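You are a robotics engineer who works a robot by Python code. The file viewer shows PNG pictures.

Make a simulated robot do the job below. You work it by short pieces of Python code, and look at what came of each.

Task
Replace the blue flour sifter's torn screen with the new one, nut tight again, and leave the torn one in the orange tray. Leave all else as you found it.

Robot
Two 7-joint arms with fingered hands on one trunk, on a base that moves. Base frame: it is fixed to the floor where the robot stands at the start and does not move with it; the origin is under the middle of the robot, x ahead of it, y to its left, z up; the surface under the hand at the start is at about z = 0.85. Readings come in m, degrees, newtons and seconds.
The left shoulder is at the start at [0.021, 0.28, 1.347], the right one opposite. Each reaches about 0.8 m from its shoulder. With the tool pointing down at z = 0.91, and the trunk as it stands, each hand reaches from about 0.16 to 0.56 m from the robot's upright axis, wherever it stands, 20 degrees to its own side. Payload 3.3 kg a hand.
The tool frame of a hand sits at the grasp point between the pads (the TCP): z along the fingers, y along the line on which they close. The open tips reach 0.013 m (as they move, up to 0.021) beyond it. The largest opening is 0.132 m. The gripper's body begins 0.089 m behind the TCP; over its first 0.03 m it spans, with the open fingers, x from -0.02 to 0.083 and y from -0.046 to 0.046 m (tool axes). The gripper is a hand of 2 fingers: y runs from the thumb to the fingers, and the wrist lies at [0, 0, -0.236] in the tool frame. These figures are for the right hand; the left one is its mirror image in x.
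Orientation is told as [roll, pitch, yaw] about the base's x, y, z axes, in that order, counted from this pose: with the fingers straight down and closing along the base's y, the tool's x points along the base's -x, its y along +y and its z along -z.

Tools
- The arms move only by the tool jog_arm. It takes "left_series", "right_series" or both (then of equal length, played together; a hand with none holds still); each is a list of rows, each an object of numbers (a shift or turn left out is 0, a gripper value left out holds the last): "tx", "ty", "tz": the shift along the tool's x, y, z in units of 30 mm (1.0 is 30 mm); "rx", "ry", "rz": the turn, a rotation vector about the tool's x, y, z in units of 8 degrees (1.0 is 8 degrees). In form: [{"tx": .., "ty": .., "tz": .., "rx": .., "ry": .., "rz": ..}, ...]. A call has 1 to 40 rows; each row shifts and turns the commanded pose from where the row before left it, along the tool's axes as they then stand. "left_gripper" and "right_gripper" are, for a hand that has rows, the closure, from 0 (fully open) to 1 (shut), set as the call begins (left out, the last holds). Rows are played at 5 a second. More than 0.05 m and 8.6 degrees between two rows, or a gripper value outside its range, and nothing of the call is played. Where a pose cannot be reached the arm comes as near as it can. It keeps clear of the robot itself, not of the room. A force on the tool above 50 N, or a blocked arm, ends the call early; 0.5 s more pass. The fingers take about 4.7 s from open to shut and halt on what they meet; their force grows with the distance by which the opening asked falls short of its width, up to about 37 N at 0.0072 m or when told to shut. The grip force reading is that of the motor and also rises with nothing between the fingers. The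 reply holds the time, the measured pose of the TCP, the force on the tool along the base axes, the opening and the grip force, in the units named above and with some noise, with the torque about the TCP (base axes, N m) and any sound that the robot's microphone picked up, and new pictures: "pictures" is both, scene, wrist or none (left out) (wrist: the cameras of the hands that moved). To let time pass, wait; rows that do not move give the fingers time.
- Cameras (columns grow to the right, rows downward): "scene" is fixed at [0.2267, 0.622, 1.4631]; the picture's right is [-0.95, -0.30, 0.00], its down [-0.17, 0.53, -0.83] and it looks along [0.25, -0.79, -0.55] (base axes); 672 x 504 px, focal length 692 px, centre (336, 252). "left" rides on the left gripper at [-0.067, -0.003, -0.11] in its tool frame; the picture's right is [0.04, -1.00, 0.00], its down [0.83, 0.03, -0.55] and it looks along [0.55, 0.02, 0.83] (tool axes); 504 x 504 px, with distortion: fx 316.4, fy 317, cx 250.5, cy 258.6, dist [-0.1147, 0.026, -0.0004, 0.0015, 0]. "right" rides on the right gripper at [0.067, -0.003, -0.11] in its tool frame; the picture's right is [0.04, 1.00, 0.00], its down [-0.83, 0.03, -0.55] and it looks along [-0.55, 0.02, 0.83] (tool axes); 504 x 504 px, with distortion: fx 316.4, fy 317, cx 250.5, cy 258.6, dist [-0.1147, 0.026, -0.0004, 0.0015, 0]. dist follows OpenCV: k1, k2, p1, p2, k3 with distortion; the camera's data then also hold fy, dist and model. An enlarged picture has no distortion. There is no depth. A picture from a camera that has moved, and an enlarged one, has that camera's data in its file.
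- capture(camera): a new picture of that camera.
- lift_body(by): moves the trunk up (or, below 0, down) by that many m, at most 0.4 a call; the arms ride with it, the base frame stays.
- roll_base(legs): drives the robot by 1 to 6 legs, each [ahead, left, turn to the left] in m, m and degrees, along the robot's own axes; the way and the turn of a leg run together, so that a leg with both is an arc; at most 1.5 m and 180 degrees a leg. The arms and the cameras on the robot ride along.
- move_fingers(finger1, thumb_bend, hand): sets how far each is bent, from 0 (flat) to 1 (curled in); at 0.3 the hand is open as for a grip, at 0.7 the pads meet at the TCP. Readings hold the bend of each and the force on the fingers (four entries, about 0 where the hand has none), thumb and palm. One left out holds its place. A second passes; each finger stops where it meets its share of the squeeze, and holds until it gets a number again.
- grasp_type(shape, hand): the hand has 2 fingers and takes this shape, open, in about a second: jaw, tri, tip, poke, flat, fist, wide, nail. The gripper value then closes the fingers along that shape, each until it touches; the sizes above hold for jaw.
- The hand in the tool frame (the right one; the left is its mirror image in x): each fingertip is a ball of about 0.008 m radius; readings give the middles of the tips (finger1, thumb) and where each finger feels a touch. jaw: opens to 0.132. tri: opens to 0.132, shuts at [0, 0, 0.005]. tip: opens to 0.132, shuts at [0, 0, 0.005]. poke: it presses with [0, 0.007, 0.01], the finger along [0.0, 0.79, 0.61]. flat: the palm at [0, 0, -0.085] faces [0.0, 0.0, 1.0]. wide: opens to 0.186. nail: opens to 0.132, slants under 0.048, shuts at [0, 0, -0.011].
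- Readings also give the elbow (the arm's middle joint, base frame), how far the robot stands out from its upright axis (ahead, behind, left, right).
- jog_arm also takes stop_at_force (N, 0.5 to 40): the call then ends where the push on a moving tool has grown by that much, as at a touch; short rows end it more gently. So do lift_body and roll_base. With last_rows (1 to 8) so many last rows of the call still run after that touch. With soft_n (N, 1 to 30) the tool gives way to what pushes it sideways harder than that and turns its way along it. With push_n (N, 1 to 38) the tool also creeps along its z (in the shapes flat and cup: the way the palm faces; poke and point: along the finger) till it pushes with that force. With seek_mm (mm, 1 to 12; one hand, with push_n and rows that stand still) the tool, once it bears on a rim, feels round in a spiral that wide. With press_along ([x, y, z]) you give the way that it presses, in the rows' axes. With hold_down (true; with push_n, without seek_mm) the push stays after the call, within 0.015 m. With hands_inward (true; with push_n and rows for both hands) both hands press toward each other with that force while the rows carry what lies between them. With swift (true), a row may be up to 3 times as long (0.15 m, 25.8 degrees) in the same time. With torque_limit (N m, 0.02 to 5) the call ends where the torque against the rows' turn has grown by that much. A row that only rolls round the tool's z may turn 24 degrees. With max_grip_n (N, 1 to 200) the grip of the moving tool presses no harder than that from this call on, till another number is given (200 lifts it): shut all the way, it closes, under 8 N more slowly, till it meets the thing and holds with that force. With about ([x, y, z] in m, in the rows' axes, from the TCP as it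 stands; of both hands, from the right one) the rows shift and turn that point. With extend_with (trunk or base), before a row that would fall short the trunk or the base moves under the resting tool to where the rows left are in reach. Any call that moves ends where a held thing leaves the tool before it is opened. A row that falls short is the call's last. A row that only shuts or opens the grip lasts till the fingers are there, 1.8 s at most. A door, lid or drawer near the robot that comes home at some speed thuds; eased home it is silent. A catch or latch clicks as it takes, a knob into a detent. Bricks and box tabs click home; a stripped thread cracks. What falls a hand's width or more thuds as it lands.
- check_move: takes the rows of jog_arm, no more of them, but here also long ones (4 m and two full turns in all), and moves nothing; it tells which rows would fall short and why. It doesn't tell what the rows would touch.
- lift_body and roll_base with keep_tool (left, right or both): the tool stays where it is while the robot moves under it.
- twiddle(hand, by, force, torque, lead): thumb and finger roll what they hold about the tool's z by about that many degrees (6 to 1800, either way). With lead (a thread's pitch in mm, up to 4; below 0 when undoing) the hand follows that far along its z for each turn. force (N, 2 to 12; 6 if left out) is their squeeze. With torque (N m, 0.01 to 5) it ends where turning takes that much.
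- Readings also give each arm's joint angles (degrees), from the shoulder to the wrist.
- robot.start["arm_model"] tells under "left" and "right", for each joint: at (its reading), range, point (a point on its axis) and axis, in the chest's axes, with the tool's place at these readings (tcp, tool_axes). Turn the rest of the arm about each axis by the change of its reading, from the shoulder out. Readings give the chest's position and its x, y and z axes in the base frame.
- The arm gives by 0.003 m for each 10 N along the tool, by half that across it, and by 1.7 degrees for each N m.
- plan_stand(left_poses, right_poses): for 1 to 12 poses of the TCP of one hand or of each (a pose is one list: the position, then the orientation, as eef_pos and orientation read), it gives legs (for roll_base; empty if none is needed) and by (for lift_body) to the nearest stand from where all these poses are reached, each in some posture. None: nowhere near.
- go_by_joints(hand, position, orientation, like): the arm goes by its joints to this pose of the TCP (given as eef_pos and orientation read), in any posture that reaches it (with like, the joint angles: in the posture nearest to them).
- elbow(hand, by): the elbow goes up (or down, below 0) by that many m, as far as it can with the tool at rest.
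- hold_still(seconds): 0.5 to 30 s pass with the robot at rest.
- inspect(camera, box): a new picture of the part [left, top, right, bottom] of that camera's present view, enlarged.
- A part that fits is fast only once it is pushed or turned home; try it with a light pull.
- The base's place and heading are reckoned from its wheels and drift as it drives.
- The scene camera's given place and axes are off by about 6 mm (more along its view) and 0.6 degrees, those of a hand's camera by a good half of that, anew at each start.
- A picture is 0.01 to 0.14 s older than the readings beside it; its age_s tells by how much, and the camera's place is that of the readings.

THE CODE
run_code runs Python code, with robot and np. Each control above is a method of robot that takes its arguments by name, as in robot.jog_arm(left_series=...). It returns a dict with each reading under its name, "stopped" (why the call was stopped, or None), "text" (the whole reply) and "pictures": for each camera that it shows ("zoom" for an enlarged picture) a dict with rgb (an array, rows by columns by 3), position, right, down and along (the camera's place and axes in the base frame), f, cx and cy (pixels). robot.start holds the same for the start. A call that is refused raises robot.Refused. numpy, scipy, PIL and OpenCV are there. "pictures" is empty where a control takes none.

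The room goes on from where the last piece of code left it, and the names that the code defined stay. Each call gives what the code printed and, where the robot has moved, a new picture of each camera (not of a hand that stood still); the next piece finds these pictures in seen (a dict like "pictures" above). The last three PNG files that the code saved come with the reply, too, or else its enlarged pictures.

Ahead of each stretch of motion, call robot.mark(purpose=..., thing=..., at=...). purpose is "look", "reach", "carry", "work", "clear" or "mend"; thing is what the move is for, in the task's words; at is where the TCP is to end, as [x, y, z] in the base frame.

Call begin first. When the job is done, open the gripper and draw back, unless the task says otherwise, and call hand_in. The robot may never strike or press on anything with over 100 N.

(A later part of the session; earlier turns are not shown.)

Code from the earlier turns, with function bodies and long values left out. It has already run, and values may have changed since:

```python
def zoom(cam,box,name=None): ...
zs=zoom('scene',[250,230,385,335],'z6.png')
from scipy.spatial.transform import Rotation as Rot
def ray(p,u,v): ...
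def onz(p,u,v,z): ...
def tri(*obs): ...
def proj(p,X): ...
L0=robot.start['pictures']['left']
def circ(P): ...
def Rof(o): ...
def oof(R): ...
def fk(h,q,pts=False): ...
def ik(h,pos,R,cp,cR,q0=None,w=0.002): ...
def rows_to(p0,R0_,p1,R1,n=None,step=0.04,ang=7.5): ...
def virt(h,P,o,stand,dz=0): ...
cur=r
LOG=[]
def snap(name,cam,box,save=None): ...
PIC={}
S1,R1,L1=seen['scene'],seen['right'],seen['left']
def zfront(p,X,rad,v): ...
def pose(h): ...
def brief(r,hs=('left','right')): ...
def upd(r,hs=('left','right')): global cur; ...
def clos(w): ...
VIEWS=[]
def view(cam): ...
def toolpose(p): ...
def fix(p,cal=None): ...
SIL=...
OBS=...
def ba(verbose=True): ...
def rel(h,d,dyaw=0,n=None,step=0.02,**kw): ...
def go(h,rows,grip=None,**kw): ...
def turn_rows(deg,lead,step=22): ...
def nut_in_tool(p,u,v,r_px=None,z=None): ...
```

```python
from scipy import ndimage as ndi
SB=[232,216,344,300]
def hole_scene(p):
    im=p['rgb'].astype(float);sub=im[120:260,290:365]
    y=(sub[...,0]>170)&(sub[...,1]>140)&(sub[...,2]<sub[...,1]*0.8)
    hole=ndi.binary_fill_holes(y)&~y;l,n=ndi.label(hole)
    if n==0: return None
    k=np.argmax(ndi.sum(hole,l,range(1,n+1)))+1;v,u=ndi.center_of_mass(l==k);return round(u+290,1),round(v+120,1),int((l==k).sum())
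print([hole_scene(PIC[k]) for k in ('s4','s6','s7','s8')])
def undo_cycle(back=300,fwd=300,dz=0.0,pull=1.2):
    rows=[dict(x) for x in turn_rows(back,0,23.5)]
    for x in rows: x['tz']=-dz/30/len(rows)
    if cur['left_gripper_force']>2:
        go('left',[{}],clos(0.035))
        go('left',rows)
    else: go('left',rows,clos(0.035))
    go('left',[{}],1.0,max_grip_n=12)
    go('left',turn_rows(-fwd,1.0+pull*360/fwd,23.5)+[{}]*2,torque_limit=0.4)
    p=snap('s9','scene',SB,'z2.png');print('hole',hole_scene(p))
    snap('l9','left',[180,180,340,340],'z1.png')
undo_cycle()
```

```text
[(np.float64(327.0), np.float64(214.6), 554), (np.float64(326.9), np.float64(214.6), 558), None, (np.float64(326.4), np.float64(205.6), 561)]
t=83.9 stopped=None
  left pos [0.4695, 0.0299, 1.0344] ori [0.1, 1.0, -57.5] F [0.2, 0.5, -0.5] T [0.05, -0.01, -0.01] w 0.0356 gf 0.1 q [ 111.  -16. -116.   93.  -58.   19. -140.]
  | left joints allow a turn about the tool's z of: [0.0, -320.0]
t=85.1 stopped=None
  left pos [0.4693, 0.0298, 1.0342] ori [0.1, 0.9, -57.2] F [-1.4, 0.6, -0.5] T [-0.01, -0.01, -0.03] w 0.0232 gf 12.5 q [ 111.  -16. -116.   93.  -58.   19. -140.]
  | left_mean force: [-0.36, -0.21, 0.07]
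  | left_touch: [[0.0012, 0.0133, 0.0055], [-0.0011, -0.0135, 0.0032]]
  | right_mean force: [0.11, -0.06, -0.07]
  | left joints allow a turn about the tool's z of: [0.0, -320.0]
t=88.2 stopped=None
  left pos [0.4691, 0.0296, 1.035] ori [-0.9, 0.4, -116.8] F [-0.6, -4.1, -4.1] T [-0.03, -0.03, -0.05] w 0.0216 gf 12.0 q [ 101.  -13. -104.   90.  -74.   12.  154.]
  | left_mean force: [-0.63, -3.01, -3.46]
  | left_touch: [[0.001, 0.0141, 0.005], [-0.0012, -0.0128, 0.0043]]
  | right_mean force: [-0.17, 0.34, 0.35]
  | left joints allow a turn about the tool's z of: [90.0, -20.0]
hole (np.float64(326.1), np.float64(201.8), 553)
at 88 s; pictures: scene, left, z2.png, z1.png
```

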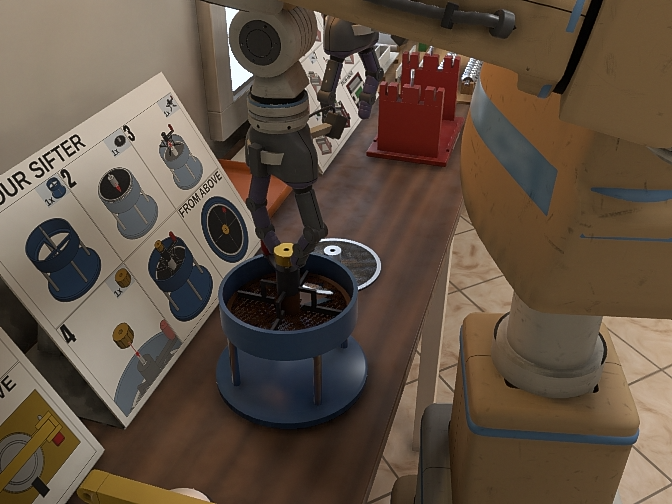

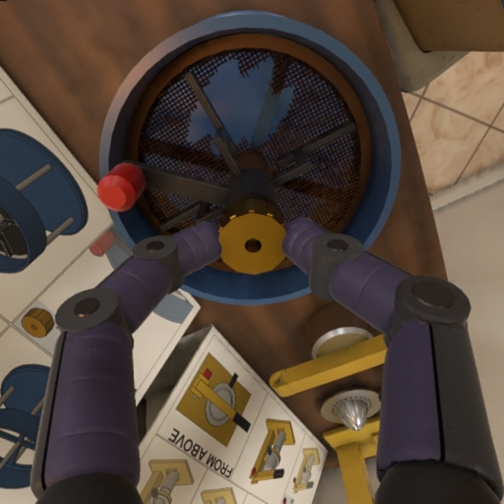

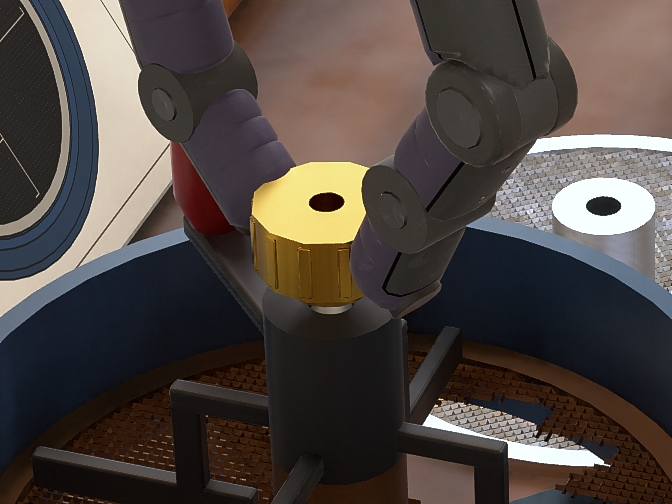

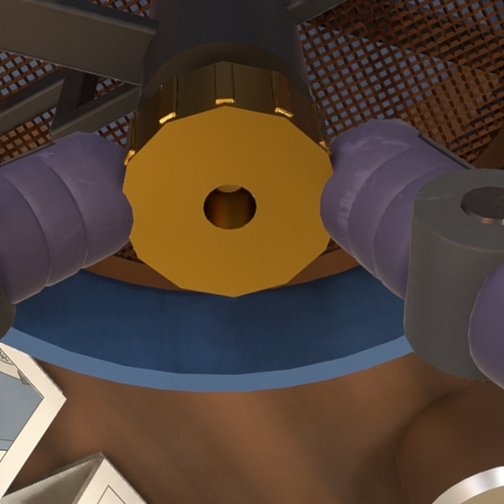

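```python
def level_row(h,d=(0,0,0)):
    p,R=pose(h);return rows_to(p,R,p+np.array(d),Rof([0,0,cur[h+'_orientation'][2]]),n=1)
total=1025;vprev=201.8
def undo_cycle(first=None,pull=1.2):
    global total,vprev
    go('left',first or [{'tz':pull/30}],clos(0.035))
    go('left',turn_rows(300,0,23.5))
    go('left',[{}],1.0,max_grip_n=12)
    r=go('left',turn_rows(-300,1.0+pull*1.2,23.5)+[{}]*2,torque_limit=0.4)
    total+=300
    p=snap('s9','scene',SB,'z2.png');h=hole_scene(p);print('hole',h,'total',total)
    snap('l9','left',[180,180,340,340],'z1.png')
    on=h is not None and abs(vprev-h[1]-3.75)<0.7 and r['left_mean force'][2]<-1.5 and not r['stopped']
    if h: vprev=h[1]
    return on
on=undo_cycle(level_row('left',[-0.0004,-0.0005,-0.0012]))
if on: on=undo_cycle()
print(on)
```

```text
t=88.9 stopped=None
  left pos [0.469, 0.0296, 1.0372] ori [0.1, 0.1, -117.2] F [0.2, -0.7, -0.4] T [-0.01, 0.01, -0.04] w 0.0266 gf 0.0 q [ 101.  -12. -104.   91.  -73.   10.  154.]
  | left joints allow a turn about the tool's z of: [100.0, -20.0]
t=92.1 stopped=None
  left pos [0.4692, 0.0304, 1.0346] ori [0.1, 0.2, -57.3] F [0.1, 0.8, 0.7] T [-0.02, 0.02, 0.0] w 0.0346 gf 0.1 q [ 114.  -16. -118.   95.  -53.   19. -138.]
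  | left joints allow a turn about the tool's z of: [0.0, -320.0]
t=93.2 stopped=None
  left pos [0.4692, 0.0305, 1.0342] ori [0.1, 0.0, -57.1] F [0.1, -0.7, -1.0] T [0.02, 0.05, -0.01] w 0.0223 gf 11.5 q [ 113.  -16. -118.   95.  -53.   19. -138.]
  | left_mean force: [-0.34, 0.03, 0.51]
  | left_touch: [[-0.0006, 0.0138, 0.0043], [0.0001, -0.0137, 0.0049]]
  | right_mean force: [-0.2, 0.3, 0.1]
  | left joints allow a turn about the tool's z of: [0.0, -320.0]
t=96.5 stopped=None
  left pos [0.4684, 0.0301, 1.0377] ori [0.0, 0.1, -117.1] F [-1.1, 2.0, -6.2] T [0.02, 0.05, -0.02] w 0.0204 gf 12.5 q [ 102.  -12. -104.   91.  -73.   11.  154.]
  | left_mean force: [-0.49, 1.81, -4.32]
  | left_touch: [[-0.0003, 0.0129, 0.0049], [0.0013, -0.0141, 0.0052]]
  | right_mean force: [-0.02, -0.1, 0.07]
  | left joints allow a turn about the tool's z of: [90.0, -20.0]
hole (np.float64(326.0), np.float64(198.1), 550) total 1325
t=97.1 stopped=None
  left pos [0.4694, 0.028, 1.0365] ori [0.0, 0.1, -117.2] F [0.0, 0.6, -0.6] T [0.01, 0.0, -0.03] w 0.0243 gf 0.0 q [ 102.  -12. -104.   91.  -73.   11.  154.]
  | left joints allow a turn about the tool's z of: [100.0, -20.0]
t=100.4 stopped=None
  left pos [0.4694, 0.0278, 1.0366] ori [0.0, 0.1, -57.7] F [-0.6, -0.1, -0.3] T [-0.01, 0.02, 0.01] w 0.0337 gf 0.1 q [ 111.  -15. -115.   94.  -58.   18. -140.]
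  | left joints allow a turn about the tool's z of: [10.0, -320.0]
t=101.5 stopped=None
  left pos [0.4689, 0.0277, 1.0362] ori [0.0, 0.2, -57.4] F [-1.4, -0.4, 0.1] T [-0.03, -0.02, -0.02] w 0.0198 gf 12.0 q [ 111.  -15. -115.   94.  -58.   18. -140.]
  | left_mean force: [-0.51, -0.45, 0.26]
  | left_touch: [[-0.0008, 0.0132, 0.0054], [-0.0017, -0.013, 0.0049]]
  | right_mean force: [-0.26, 0.04, 0.11]
  | left joints allow a turn about the tool's z of: [10.0, -320.0]
t=104.8 stopped=None
  left pos [0.4683, 0.0297, 1.04] ori [-0.1, -0.2, -117.3] F [-0.7, -1.1, 0.0] T [-0.02, -0.02, 0.0] w 0.0198 gf 11.5 q [ 103.  -12. -105.   92.  -71.   12.  155.]
  | left_mean force: [-0.69, -0.72, -0.55]
  | left_touch: [[0.0003, 0.0125, 0.0056], [0.0008, -0.013, 0.0052]]
  | right_mean force: [-0.12, -0.35, 0.15]
  | left joints allow a turn about the tool's z of: [90.0, -20.0]
hole (np.float64(320.4), np.float64(187.5), 569) total 1625
False
at 105 s; pictures: scene, left, z2.png, z1.png
```

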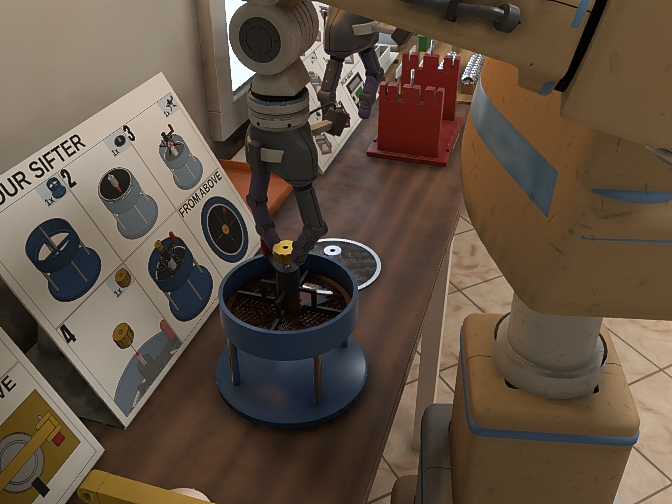

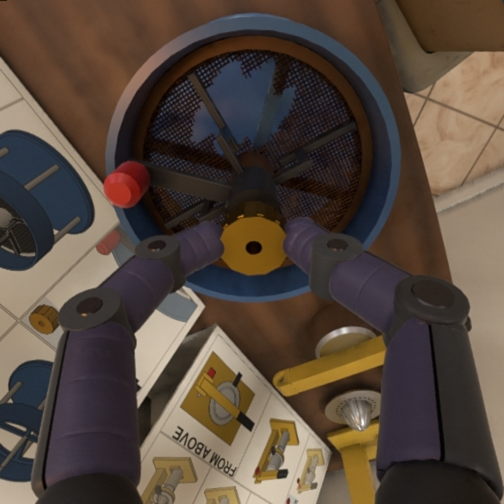

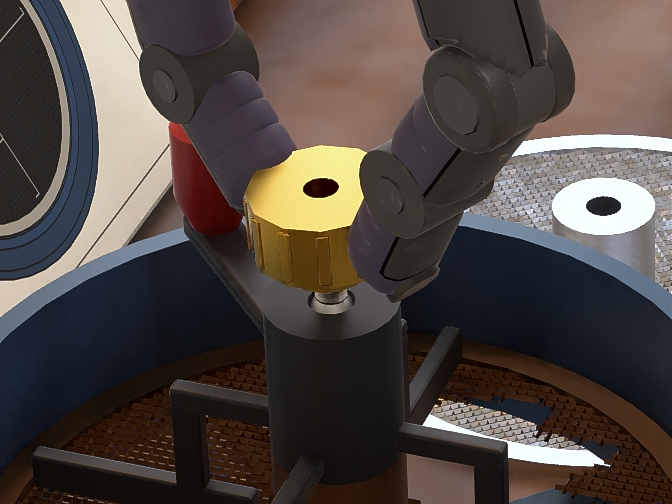

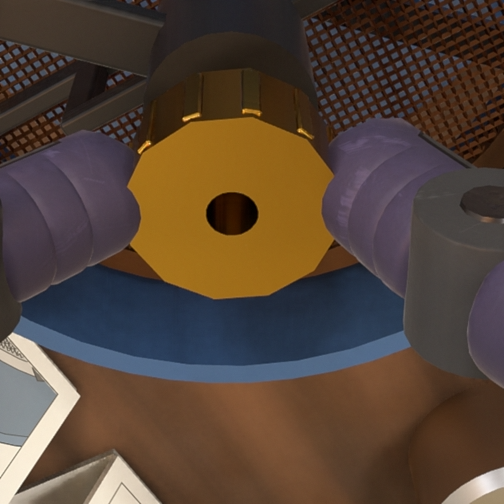

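```python
print('lever',tri((L0,180,157),(L1,206,233)),tri((L1,229,39),(VIEWS[-1],122,333)))
def path(h,wps):
    """wps: (pos, yaw or orientation, n rows)"""
    p,R=pose(h);rows=[]
    for P,o,n in wps:
        R1=R if o is None else Rof([0,0,o] if np.isscalar(o) else o)
        rows+=rows_to(p,R,P,R1,n=n);p,R=np.array(P,float),R1
    return rows
rn=snap('rn','right',[190,55,345,210],'z3.png')
pL=pose('left')[0];NUT_OFF=pL.copy()
Lr=path('left',[(pL+[0,0,0.008],None,2),(pL+[0,0,0.03],None,2),([0.473,0.06,1.088],None,2),([0.50,0.27,1.11],None,7)])
Rr_=path('right',[([0.468,-0.2225,1.091],None,4),([0.468,0.029,1.065],75,13)])
Lr+=[{}]*(len(Rr_)-len(Lr))
t=robot.check_move(left_series=Lr,right_series=Rr_)['text'];print(t)
```

```text
lever (array([0.3551, 0.2897, 0.9179]), [0.0009, 0.0009]) (array([0.5553, 0.2917, 0.9182]), [0.027, 0.027])
every row is in reach
left fingertips at the last pose, as now bent (base frame): [[0.516, 0.261, 1.106], [0.483, 0.278, 1.106]]
right fingertips at the last pose, as now bent (base frame): [[0.438, 0.039, 1.061], [0.499, 0.023, 1.061]]
at 105 s; pictures: scene, z3.png
```

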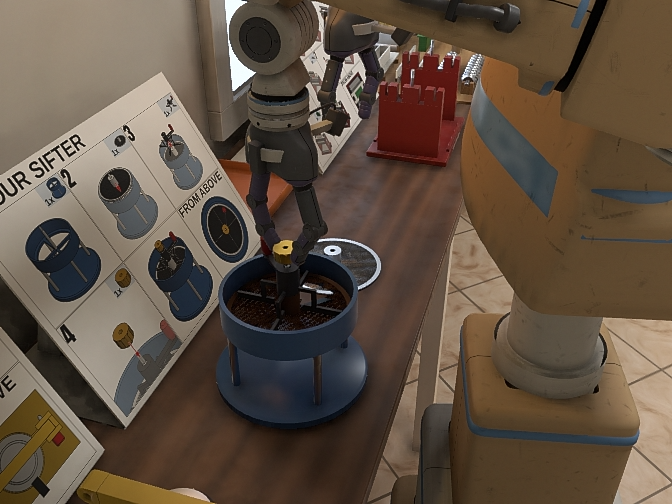

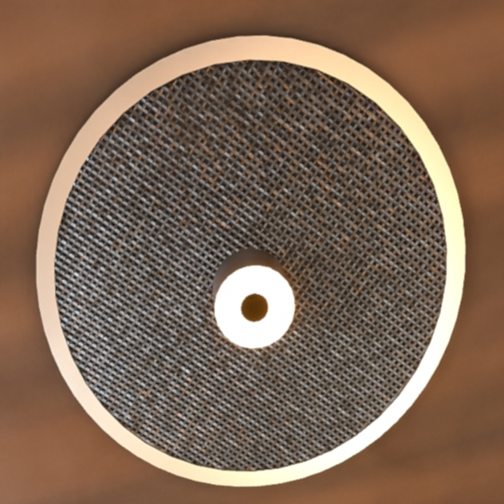

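```python
robot.mark(purpose='carry',thing='nut',at=[0.50,0.27,1.11])
r=go('left',Lr[:4])
snap('s10','scene',[232,200,344,284],'z1.png');snap('l10','left',[180,150,340,310])
assert not r['stopped'] and r['left_gripper_width']>0.015 and abs(r['left_force'][2])<3
go('left',Lr[4:13])
robot.mark(purpose='reach',thing='agitator of the sifter',at=[0.468,0.029,1.012])
go('right',Rr_[4:]+[{}],clos(0.040))
snap('r3','right',[150,60,370,280],'z2.png')
snap('s11','scene',SB,'z3.png')
```

```text
t=105.9 stopped=None
  left pos [0.468, 0.0282, 1.0708] ori [0.2, -0.4, -117.4] F [-0.1, 0.4, -1.1] T [0.0, -0.02, 0.0] w 0.0198 gf 11.8 q [ 108.  -11. -103.   94.  -72.   16.  156.]
  | left_touch: [[0.0005, 0.0127, 0.0051], [-0.0002, -0.0127, 0.0051]]
  | left joints allow a turn about the tool's z of: [110.0, -20.0]
t=108.8 stopped=None
  left pos [0.4985, 0.2677, 1.1089] ori [-0.1, 0.1, -117.3] F [-0.3, 0.0, 0.1] T [-0.02, 0.01, 0.0] w 0.0198 gf 11.8 q [ 117.   27. -114.  106.  -73.   20.  127.]
  | left_touch: [[0.0, 0.0124, 0.0048], [-0.0002, -0.0128, 0.0055]]
  | left joints allow a turn about the tool's z of: [310.0, -40.0]
t=112.7 stopped=None
  right pos [0.4675, 0.0304, 1.0661] ori [0.2, -0.1, 74.9] F [0.7, -0.6, -0.7] T [-0.01, 0.03, -0.02] w 0.0395 gf 0.1 q [ 119.  -13. -117.  100.  -52.   22.   50.]
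  | left_touch: [[-0.0007, 0.0132, 0.0051], [-0.0007, -0.0134, 0.0048]]
  | right joints allow a turn about the tool's z of: [130.0, -20.0]
at 113 s; pictures: scene, right, left, z1.png, z2.png, z3.png
```

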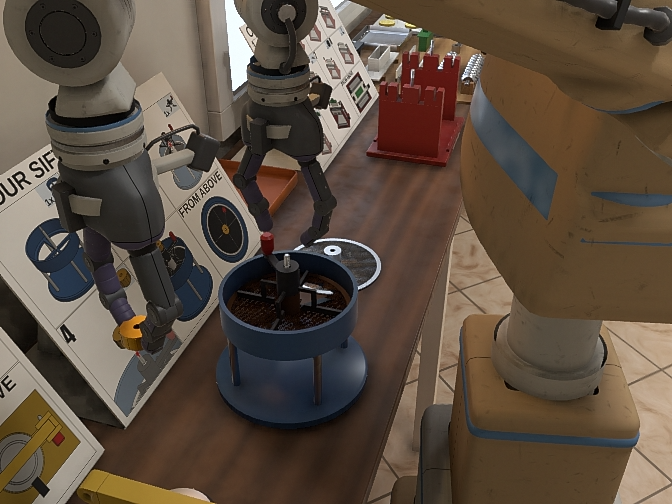

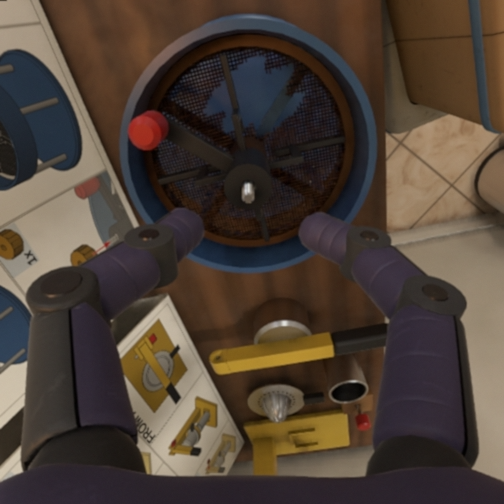

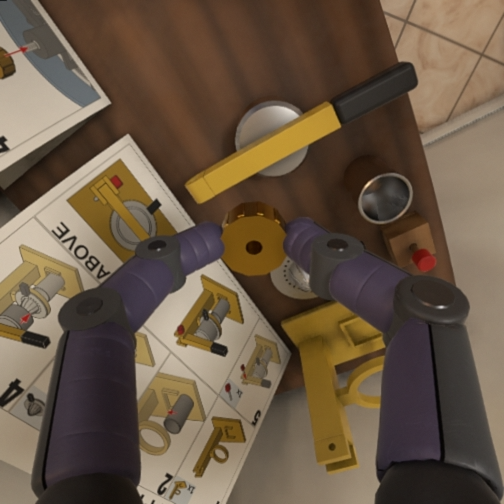

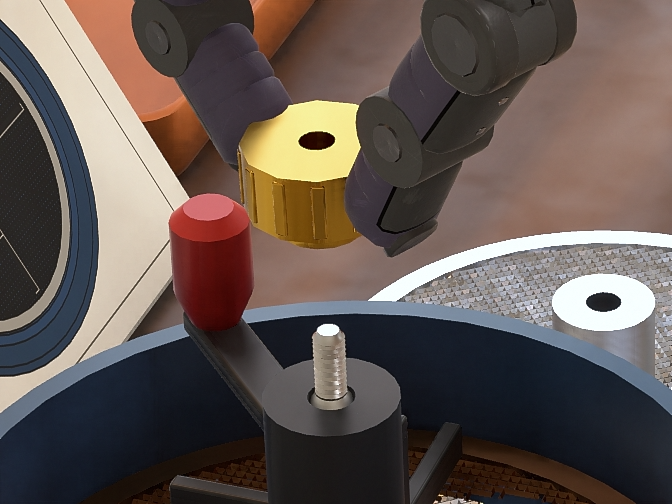

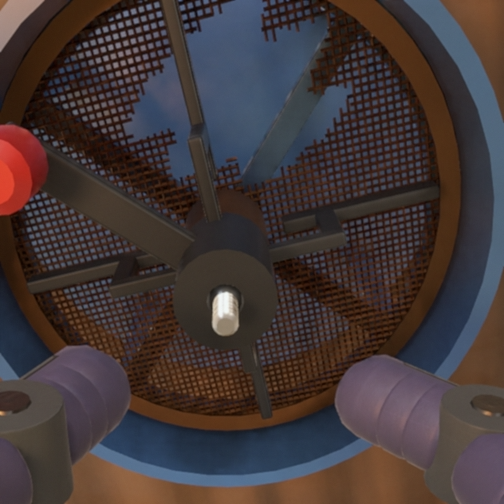

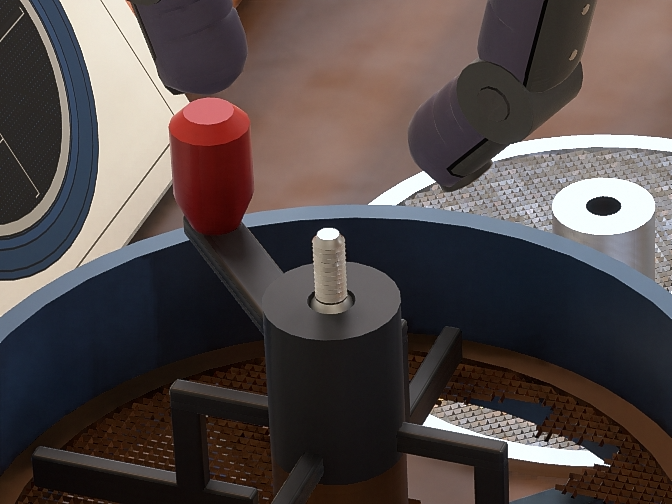

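```python
OBS['nut']+=[('l4',233.5,214),('l6',233,210)]
OBS['post']=[('s11',328.5,233),('r3',225,327)]
OBS['agtop']=[('s11',332,300),('r3',225,298)]
OBS['newhub']=[('s11',603.5,206),('rn',254,307)]
SIL+=[('r3',1,[(130,385),(122,362),(100,349)]),('r3',0,[(335,398),(343,373),(362,360)])]
W=ba()
s11=fix(PIC['s11']);AX=W['post']
print('agit bot',zfront(s11,AX,0.0126,484),'screen',zfront(fix(dict(zs,cam='scene')),AX,0.0126,410))
t,R=toolpose(PIC['r3']);print(t,W['agtop']-t)
q=fix(PIC['r2'])
for z in (0.85,0.87,0.875): print(z,[onz(q,u,v,z)[:2] for u,v in [(28,272),(270,207),(328,366),(118,408)]])
q=fix(PIC['s3'])
for z in (0.85,0.87,0.875): print(z,[onz(q,u,v,z)[:2] for u,v in [(398,24),(398,82)]])
q=fix(PIC['rn'])
for z in (0.848,0.851,0.854): print(z,circ([onz(q,u,v,z) for u,v in [(250,36),(36,262),(252,486),(466,260),(98,103),(402,100),(100,421),(404,419)]]))
```

```text
left [-1.4695 -0.2107  5.412 ] [-0.0209  0.0232  0.3339]
right [-0.4339  4.1953  1.5299] [-0.042   0.0549  0.3398]
scene [1.4752 1.332  1.5246] [-0.1894  0.3305  0.1098]
r 0.007910161543961739 cost 8.693954738568477
nut [0.4678 0.0289 1.0345] [('l1', 0.8), ('l2', 0.5), ('l3', 0.8), ('r1', 0.6), ('s1', 0.0), ('l4', 0.5), ('l6', 0.7)]
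knob [ 0.5078 -0.0112  1.0251] [('r1', 1.0), ('s1', 0.5), ('l3', 0.5)]
post [0.4682 0.0285 1.0303] [('s11', 0.3), ('r3', 0.3)]
agtop [0.4682 0.0277 1.0146] [('s11', 0.1), ('r3', 0.1)]
newhub [ 0.4894 -0.2067  0.8827] [('s11', 0.0), ('rn', 0.0)]
agit bot 0.9813999999999999 screen 0.9541
[0.4674 0.0304 1.0637] [ 0.0008 -0.0027 -0.0491]
0.85 [array([ 0.6513, -0.4641]), array([ 0.6501, -0.2643]), array([ 0.8337, -0.265 ]), array([ 0.8294, -0.469 ])]
0.87 [array([ 0.6375, -0.4493]), array([ 0.6364, -0.2609]), array([ 0.8095, -0.2615]), array([ 0.8055, -0.4539])]
0.875 [array([ 0.6341, -0.4456]), array([ 0.633, -0.26 ]), array([ 0.8035, -0.2606]), array([ 0.7995, -0.4502])]
0.85 [array([ 0.6527, -0.4996]), array([ 0.6358, -0.4532])]
0.87 [array([ 0.6387, -0.4629]), array([ 0.6223, -0.4181])]
0.875 [array([ 0.6352, -0.4538]), array([ 0.619 , -0.4093])]
0.848 (array([ 0.4918, -0.2061]), np.float64(0.0754), 0.00087)
0.851 (array([ 0.4911, -0.2061]), np.float64(0.0747), 0.00086)
0.854 (array([ 0.4904, -0.206 ]), np.float64(0.0741), 0.00085)
at 113 s; pictures: none, as the robot has not moved
```

```python
def pose(h):
    p=robot.capture(camera=h)['pictures'][h];p['cam']=h;t,R=toolpose(p)
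    return t,Rot.from_matrix(R).as_matrix()
POST=np.array([0.468,0.0283])
p,R=pose('right');print(p,oof(R))
go('right',path('right',[([*POST,1.013],75,4)])+[{}])
p,R=pose('right');print(p,oof(R))
snap('r4','right',[150,130,350,330],'z2.png')
snap('s12','scene',SB,'z3.png')
```

```text
[0.4674 0.0304 1.0637] [ 0.1855 -0.0673 74.8819]
t=114.1 stopped=None
  right pos [0.4691, 0.0286, 1.0142] ori [-0.1, -0.2, 75.0] F [0.3, -0.9, 0.1] T [-0.01, -0.01, 0.03] w 0.0395 gf 0.0 q [ 110.  -14. -120.   97.  -53.   15.   48.]
  | left_touch: [[-0.0003, 0.0131, 0.0052], [0.0006, -0.0138, 0.0045]]
  | right joints allow a turn about the tool's z of: [130.0, -20.0]
[0.4687 0.029  1.0136] [-0.1161 -0.1664 74.9936]
at 114 s; pictures: scene, right, z2.png, z3.png
```

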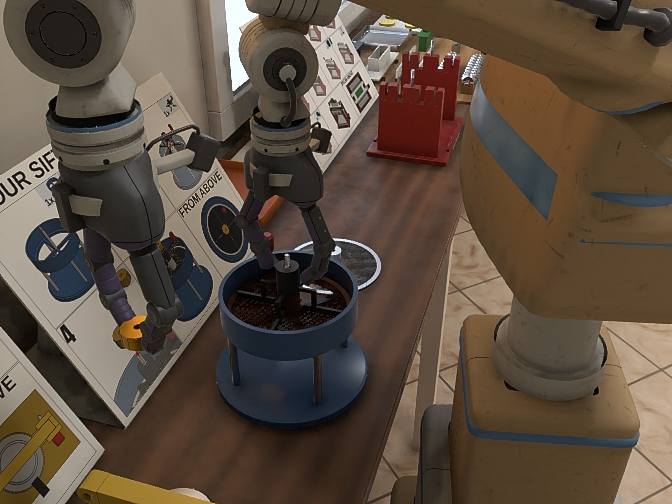

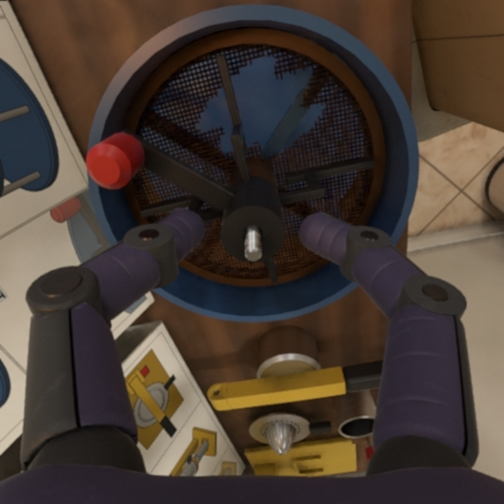

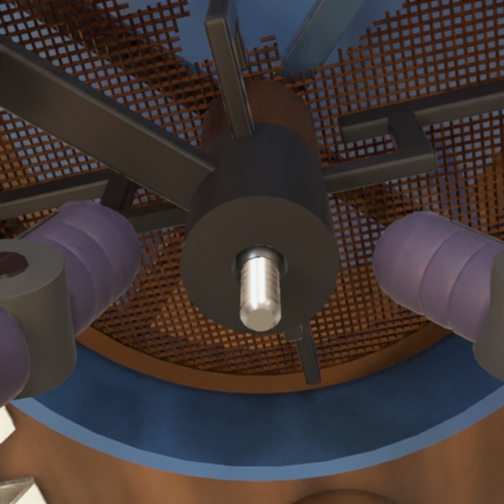

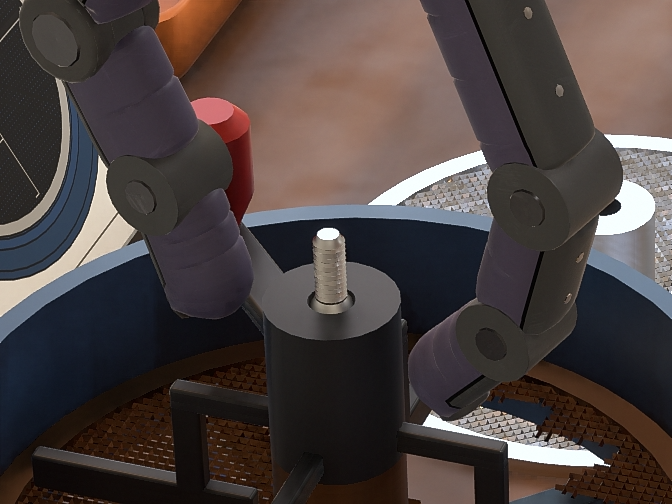

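```python
go('right',rel('right',[-0.0005,-0.0012,-0.0015],n=1)+[{}]*4,1.0,max_grip_n=20)
print(pose('right')[0],cur['right_fingertips'])
snap('r5','right',[150,130,350,330],'z1.png');snap('s13','scene',SB)
AG_GRASP=pose('right')[0]
if cur['right_gripper_force']>10:
    robot.mark(purpose='carry',thing='agitator of the sifter',at=[0.46,-0.39,0.908])
    r=go('right',rel('right',[0,0,0.035],n=4),stop_at_force=8)
    snap('r6','right',[150,130,350,330],'z2.png');snap('s14','scene',[200,190,380,330],'z3.png')
```

```text
t=115.5 stopped=None
  right pos [0.4686, 0.029, 1.0121] ori [-0.1, -0.2, 75.0] F [0.0, 0.1, -0.6] T [0.02, 0.01, -0.01] w 0.0214 gf 20.2 q [ 110.  -14. -120.   97.  -53.   14.   48.]
  | left_mean force: [-0.02, 0.17, -0.81]
  | left_touch: [[0.0008, 0.0132, 0.0046], [0.0002, -0.0124, 0.0052]]
  | right_mean force: [-0.03, 0.17, 0.0]
  | right_touch: [[-0.0001, 0.0133, 0.0038], [-0.0001, -0.0107, 0.0034]]
  | right joints allow a turn about the tool's z of: [130.0, -20.0]
[0.469  0.0288 1.0123] [[-0.0004, 0.0173, 0.0046], [-0.0007, -0.0161, 0.0039]]
t=117.3 stopped=None
  right pos [0.4685, 0.028, 1.0474] ori [-0.1, -0.2, 75.0] F [0.6, 0.1, -0.8] T [0.02, 0.01, 0.0] w 0.0214 gf 19.7 q [ 114.  -12. -116.   99.  -56.   18.   49.]
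  | left_touch: [[-0.0005, 0.0131, 0.0053], [0.0002, -0.0128, 0.0049]]
  | right_touch: [[0.0005, 0.0132, 0.0042], [-0.0006, -0.0107, 0.0044]]
  | right joints allow a turn about the tool's z of: [130.0, -40.0]
at 117 s; pictures: scene, right, z1.png, z2.png, z3.png
```

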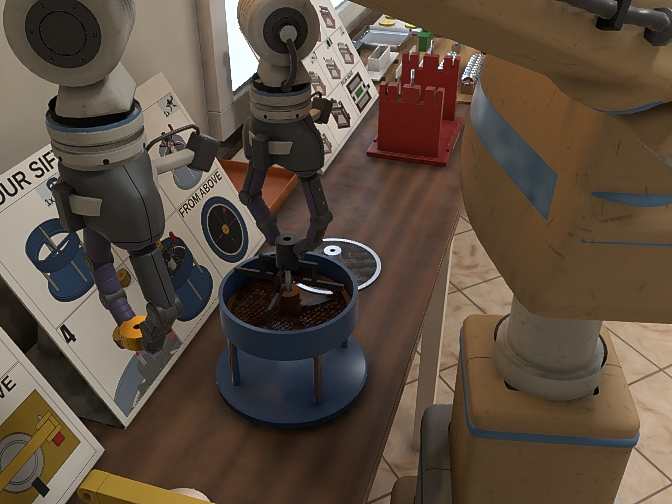

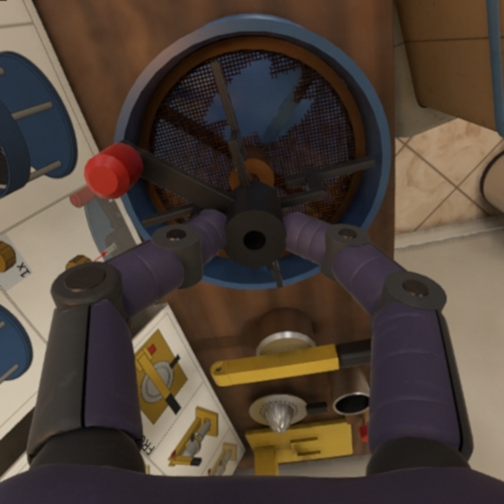

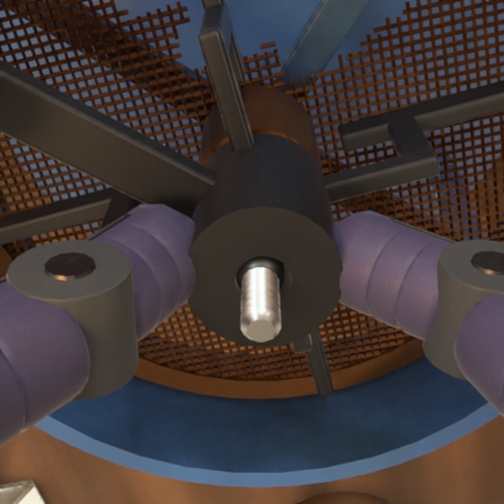

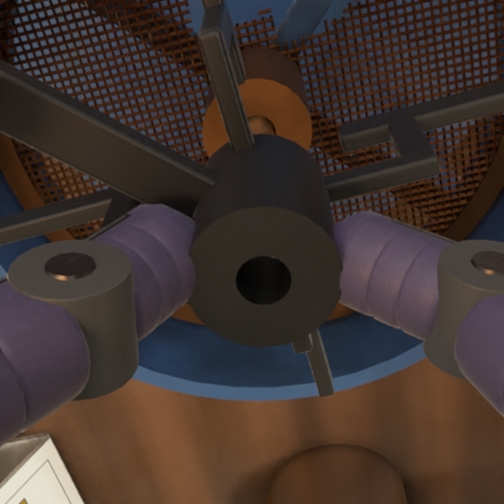

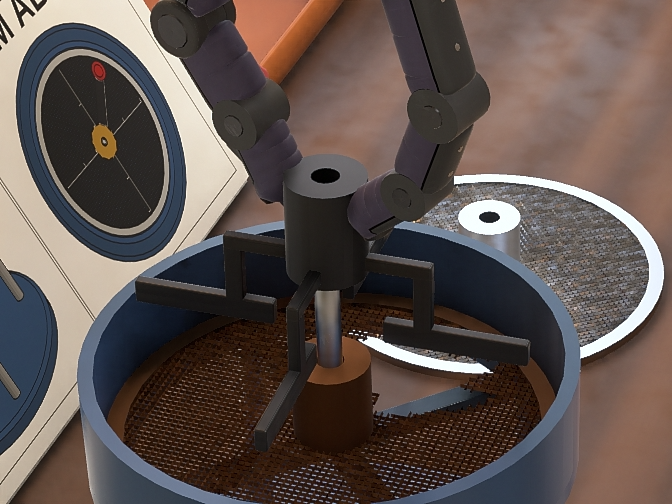

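```python
from scipy.interpolate import PchipInterpolator
def flow(h,pts,ori=None,step=0.03,turn=(0.0,1.0)):
    p,R=pose(h);P=np.vstack([p,pts]);s=np.r_[0,np.cumsum(np.linalg.norm(np.diff(P,axis=0),axis=1))]
    f=PchipInterpolator(s,P);R1=R if ori is None else Rof([0,0,ori] if np.isscalar(ori) else ori) if np.ndim(ori)<2 else ori
    rv=Rot.from_matrix(R.T@R1).as_rotvec()
    n=int(max(2,np.ceil(s[-1]/step),np.ceil(np.degrees(np.linalg.norm(rv))/5.5/(turn[1]-turn[0]))))
    u=np.linspace(0,1,n+1);u=u-0.4*np.sin(2*np.pi*u)/(2*np.pi);Q=f(u*s[-1])
    a=np.clip((u-turn[0])/(turn[1]-turn[0]),0,1);Rs=[R@Rot.from_rotvec(rv*x).as_matrix() for x in a]
    rows=[]
    for i in range(n): rows+=rows_to(Q[i],Rs[i],Q[i+1],Rs[i+1],n=1)
    return rows
def ok(h,rows):
    t=robot.check_move(**{h+'_series':rows})['text'].split('\n')[0];print(t);return t.startswith('every row')
def brief(r,hs=('left','right')):
    s='t=%.1f stopped=%s'%(r['t'],r['stopped'])
    for h in hs: s+='\n  %s pos %s ori %s F %s T %s w %s gf %s q %s'%(h,r[h+'_eef_pos'],r[h+'_orientation'],r[h+'_force'],r[h+'_wrist_torque'],r[h+'_gripper_width'],r[h+'_gripper_force'],np.round(r[h+'_joint angles']))
    other=[h for h in ('left','right') if h not in hs]
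    for l in r['text'].split('\n'):
        k=l.split(':')[0]
        if k not in robot.start and 'allow a turn' not in k and not any(k in (o+'_touch',o+'_mean force') for o in other): s+='\n  | '+l
    print(s)
p=pose('right')[0]
PARK=np.array([0.49,-0.39])
rows=flow('right',[[p[0],p[1],1.095],[0.478,-0.03,1.11],[0.505,-0.2,1.06],[*PARK,0.95],[*PARK,0.92]],75,turn=(0.2,0.9))
if ok('right',rows):
    r=go('right',rows)
    snap('s15','scene',[300,140,440,245],'z1.png')
    if not r['stopped']:
        r=go('right',rel('right',[0,0,-0.02],n=8),stop_at_force=2.5)
        print(pose('right')[0])
        snap('s16','scene',[300,140,440,245],'z2.png');snap('r7','right',[150,130,350,330],'z3.png')
```

```text
every row is in reach
t=122.0 stopped=None
  right pos [0.4948, -0.3898, 0.9241] ori [-0.1, 0.2, 75.1] F [0.1, 0.3, 0.6] T [-0.01, 0.01, -0.02] w 0.0214 gf 20.4 q [  91.   73. -124.  121.  -60.  -17.  -19.]
  | right_touch: [[0.0002, 0.0134, 0.0041], [0.0003, -0.0108, 0.0039]]
t=124.3 stopped=stopped in row 8 (right hand): the force on the tool changed by as much as was asked; the commanded pose now lies on the row's line, as far along as the tool got
  right pos [0.4933, -0.3891, 0.9052] ori [-0.1, 0.3, 75.1] F [-0.4, 0.3, 0.4] T [-0.04, -0.02, -0.01] w 0.0219 gf 20.1 q [  84.   72. -121.  118.  -58.  -19.  -21.]
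  | right_touch: [[0.0, 0.0134, 0.0035], [-0.0006, -0.0113, 0.0045]]
  | stopped in row 8 (right hand): the force on the tool changed by as much as was asked; the commanded pose now lies on the row's line, as far along as the tool got
[ 0.4925 -0.3896  0.9045]
at 124 s; pictures: scene, right, z1.png, z2.png, z3.png
```

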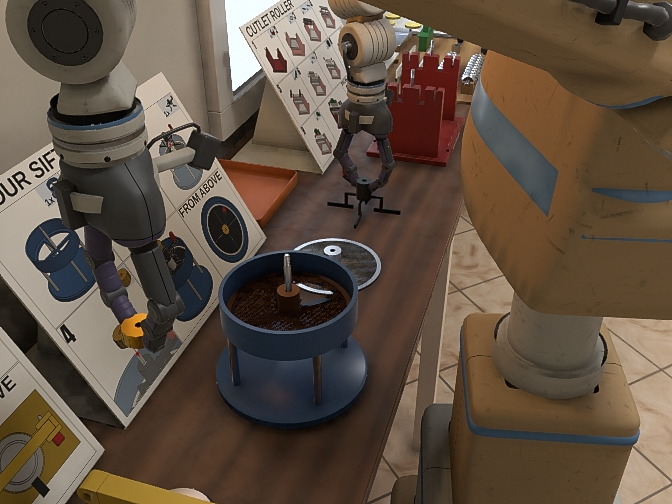

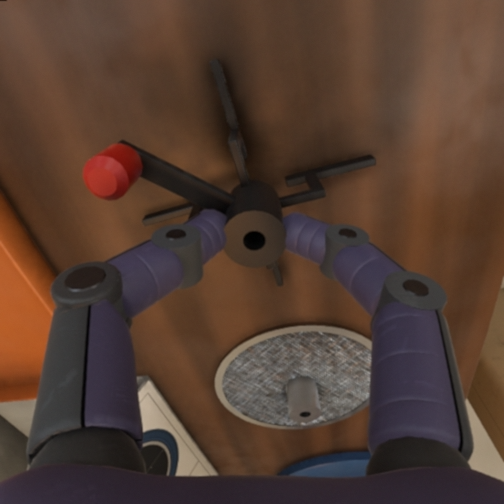

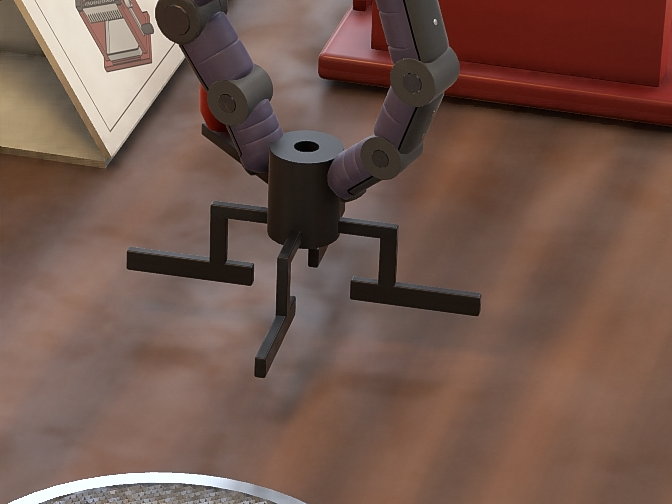

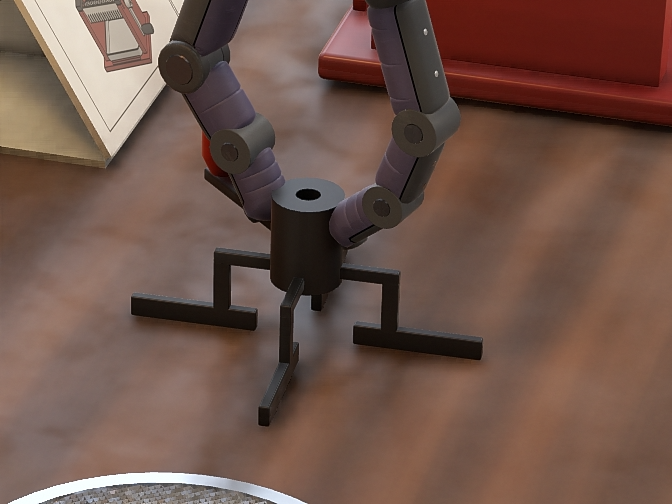

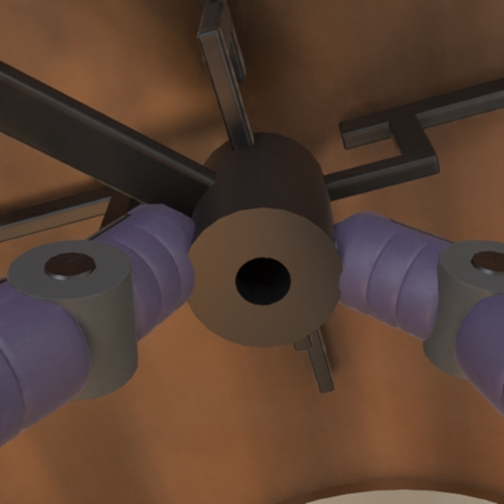

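```python
AG_PARK=pose('right')[0]
robot.mark(purpose='clear',thing='agitator of the sifter',at=[0.4925,-0.39,0.95])
go('right',[{}]*3,clos(0.040))
snap('r8','right',[150,130,350,330],'z1.png')
assert cur['right_gripper_width']>0.03
robot.mark(purpose='reach',thing='torn screen',at=[0.468,0.028,0.979])
p=pose('right')[0]
rows=flow('right',[[p[0],p[1],0.945],[0.505,-0.2,1.045],[0.474,-0.02,1.07],[0.468,0.0275,1.045],[0.468,0.0275,1.0]],75,step=0.033)
if ok('right',rows):
    go('right',rows+[{}]);print(pose('right')[0])
    snap('r9','right',[150,130,350,330],'z2.png');snap('s17','scene',[232,240,344,324],'z3.png')
```

```text
t=125.7 stopped=None
  right pos [0.4932, -0.389, 0.9052] ori [-0.1, 0.2, 75.1] F [0.2, 0.1, 0.4] T [0.0, 0.0, 0.01] w 0.038 gf 0.0 q [  84.   72. -121.  118.  -58.  -19.  -21.]
  | right_mean force: [-0.23, -0.2, 0.27]
every row is in reach
Traceback (most recent call last):
  File "code30", line 11, in <module>
    go('right',rows+[{}]);print(pose('right')[0])
    ~~^^^^^^^^^^^^^^^^^^^
  File "code17", line 8, in go
    return upd(robot.jog_arm(**k,**kw),(h,))
               ~~~~~~~~~~~~~^^^^^^^^^^
Refused: row 7 steps farther than a row can; nothing moved
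at 126 s; pictures: scene, right, z1.png
```

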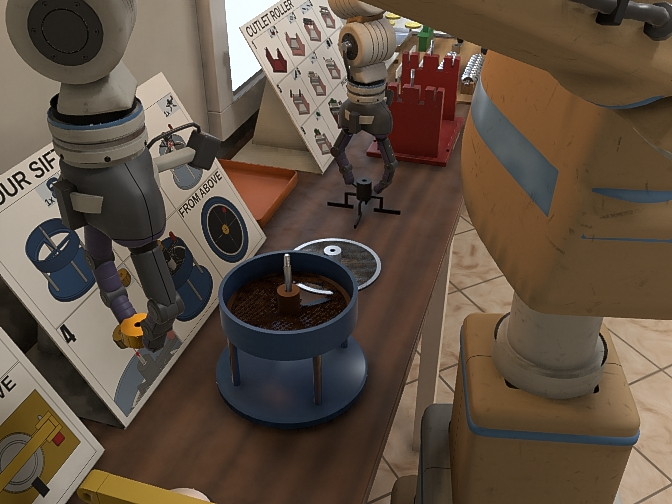

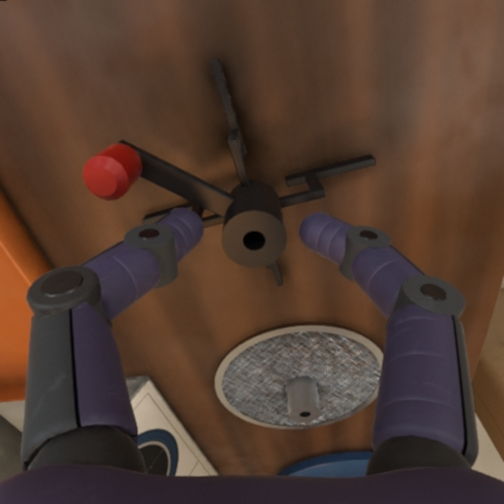

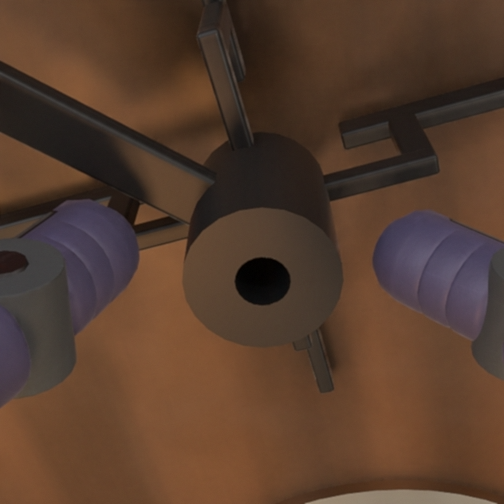

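```python
rows=flow('right',[[p[0],p[1],0.945],[0.505,-0.2,1.045],[0.474,-0.02,1.07],[0.468,0.0275,1.045],[0.468,0.0275,1.0]],75,step=0.028)
print(max(np.linalg.norm([x['tx'],x['ty'],x['tz']])*0.03 for x in rows))
if ok('right',rows):
    go('right',rows+[{}]);print(pose('right')[0])
    snap('r9','right',[150,130,350,330],'z2.png');snap('s17','scene',[232,240,344,324],'z3.png')
```

```text
0.04303818563096769
every row is in reach
t=130.7 stopped=None
  right pos [0.4666, 0.0255, 1.0013] ori [-0.1, 0.1, 75.1] F [0.1, 0.1, -1.2] T [-0.01, -0.01, 0.03] w 0.0376 gf 0.0 q [ 101.  -12. -112.   94.  -65.    8.   43.]
[0.4659 0.0261 1.0013]
at 131 s; pictures: scene, right, z2.png, z3.png
```

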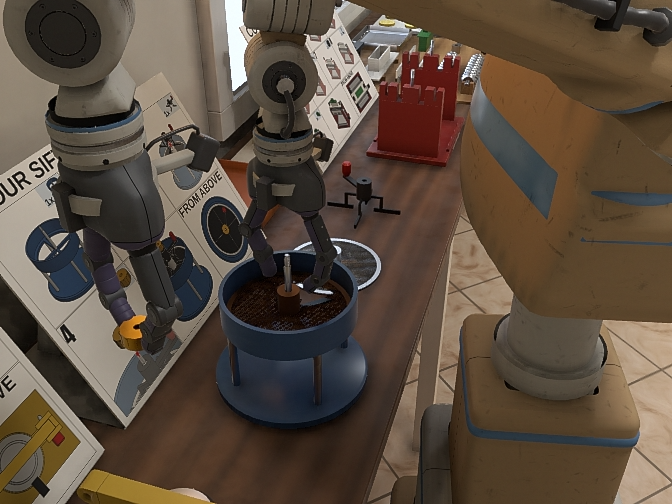

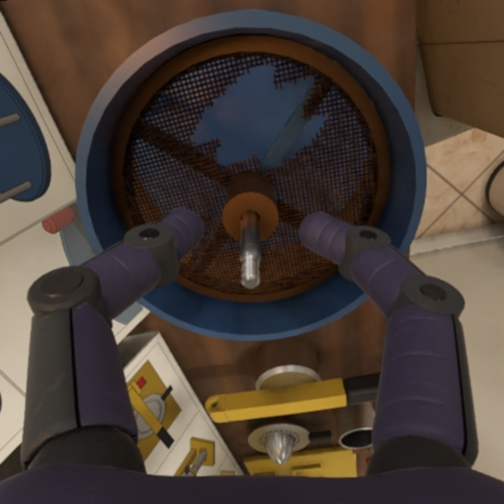

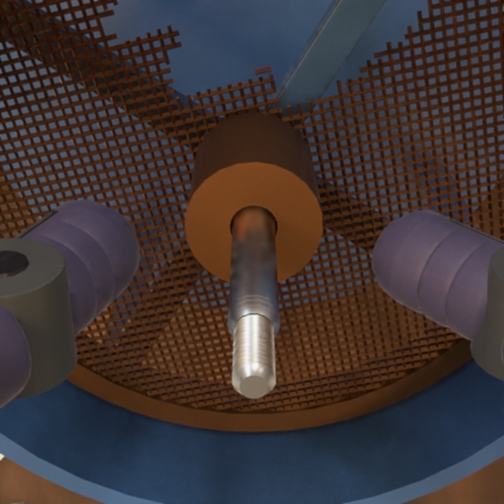

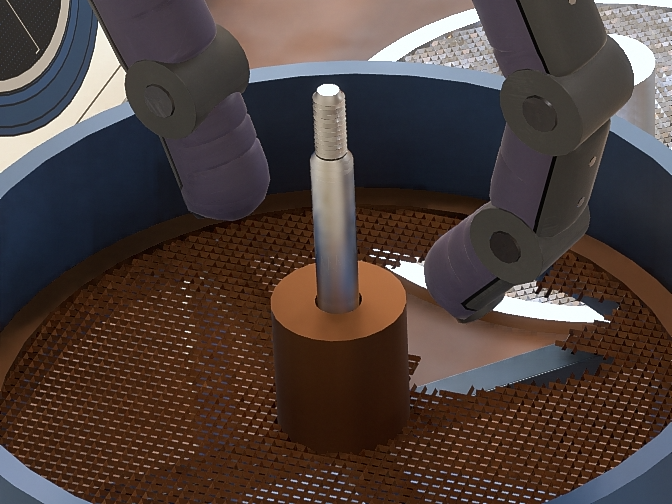

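```python
OBS['post']+=[('r4',261,319),('r9',254,386)]
OBS['oldhub']=[('s17',339,300),('r9',254,226)]
W=ba()
X=W['oldhub']
go('right',path('right',[([X[0],X[1]-0.0003,X[2]-0.003],75,2)]))
print(pose('right')[0])
go('right',[{}],1.0,max_grip_n=20)
OLD_GRASP=pose('right')[0];print(OLD_GRASP,cur['right_fingertips'])
snap('r10','right',[150,130,350,330],'z1.png');snap('s18','scene',[232,240,344,324]);snap('r10w','right',[70,10,430,370])
if cur['right_gripper_force']>10:
    robot.mark(purpose='carry',thing='torn screen',at=[0.718,-0.355,0.882])
    r=go('right',rel('right',[0,0,0.035],n=4),stop_at_force=8)
    snap('r11','right',[70,10,430,370],'z2.png');snap('s19','scene',[200,200,380,335],'z3.png')
```

```text
left [-1.3516 -0.2632  5.5062] [-0.042  -0.0182  0.3285]
right [-0.6132  4.3373  1.5117] [0.0252 0.1112 0.3691]
scene [2.0294 1.6288 1.2603] [-0.1971  0.306  -0.0525]
r 0.007920991913736701 cost 9.810917474771625
nut [0.4677 0.029  1.0341] [('l1', 0.6), ('l2', 0.6), ('l3', 0.8), ('r1', 0.6), ('s1', 0.1), ('l4', 0.5), ('l6', 0.7)]
knob [ 0.5078 -0.0111  1.0245] [('r1', 0.9), ('s1', 0.4), ('l3', 0.4)]
post [0.4679 0.0285 1.0296] [('s11', 0.2), ('r3', 0.7), ('r4', 0.3), ('r9', 0.8)]
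agtop [0.4681 0.0278 1.014 ] [('s11', 0.3), ('r3', 0.3)]
newhub [ 0.4892 -0.2064  0.8824] [('s11', 0.1), ('rn', 0.1)]
oldhub [0.4671 0.0284 0.9808] [('s17', 0.3), ('r9', 0.3)]
t=131.5 stopped=None
  right pos [0.4691, 0.0296, 0.9769] ori [-0.1, 0.2, 75.1] F [-0.3, 0.4, -0.2] T [0.0, -0.01, -0.01] w 0.0376 gf 0.1 q [  97.  -13. -115.   91.  -64.    6.   41.]
[0.4676 0.0289 0.9765]
t=133.0 stopped=None
  right pos [0.469, 0.0296, 0.977] ori [-0.1, 0.1, 75.1] F [-0.2, -0.4, 0.0] T [-0.01, -0.01, -0.01] w 0.0183 gf 19.4 q [  97.  -13. -115.   91.  -64.    6.   41.]
  | right_mean force: [0.0, 0.02, 0.18]
  | right_touch: [[-0.0003, 0.0135, 0.0047], [-0.0005, -0.0106, 0.0043]]
[0.4675 0.0288 0.9767] [[0.0006, 0.0178, 0.0051], [-0.0001, -0.0153, 0.0045]]
t=134.9 stopped=None
  right pos [0.4693, 0.0291, 1.0111] ori [-0.1, 0.2, 75.1] F [1.2, -1.1, -0.8] T [0.01, -0.03, 0.02] w 0.0183 gf 20.0 q [ 102.  -12. -111.   94.  -66.   10.   42.]
  | right_touch: [[0.0001, 0.0132, 0.005], [-0.0012, -0.0113, 0.0034]]
at 135 s; pictures: scene, right, z1.png, z2.png, z3.png
```

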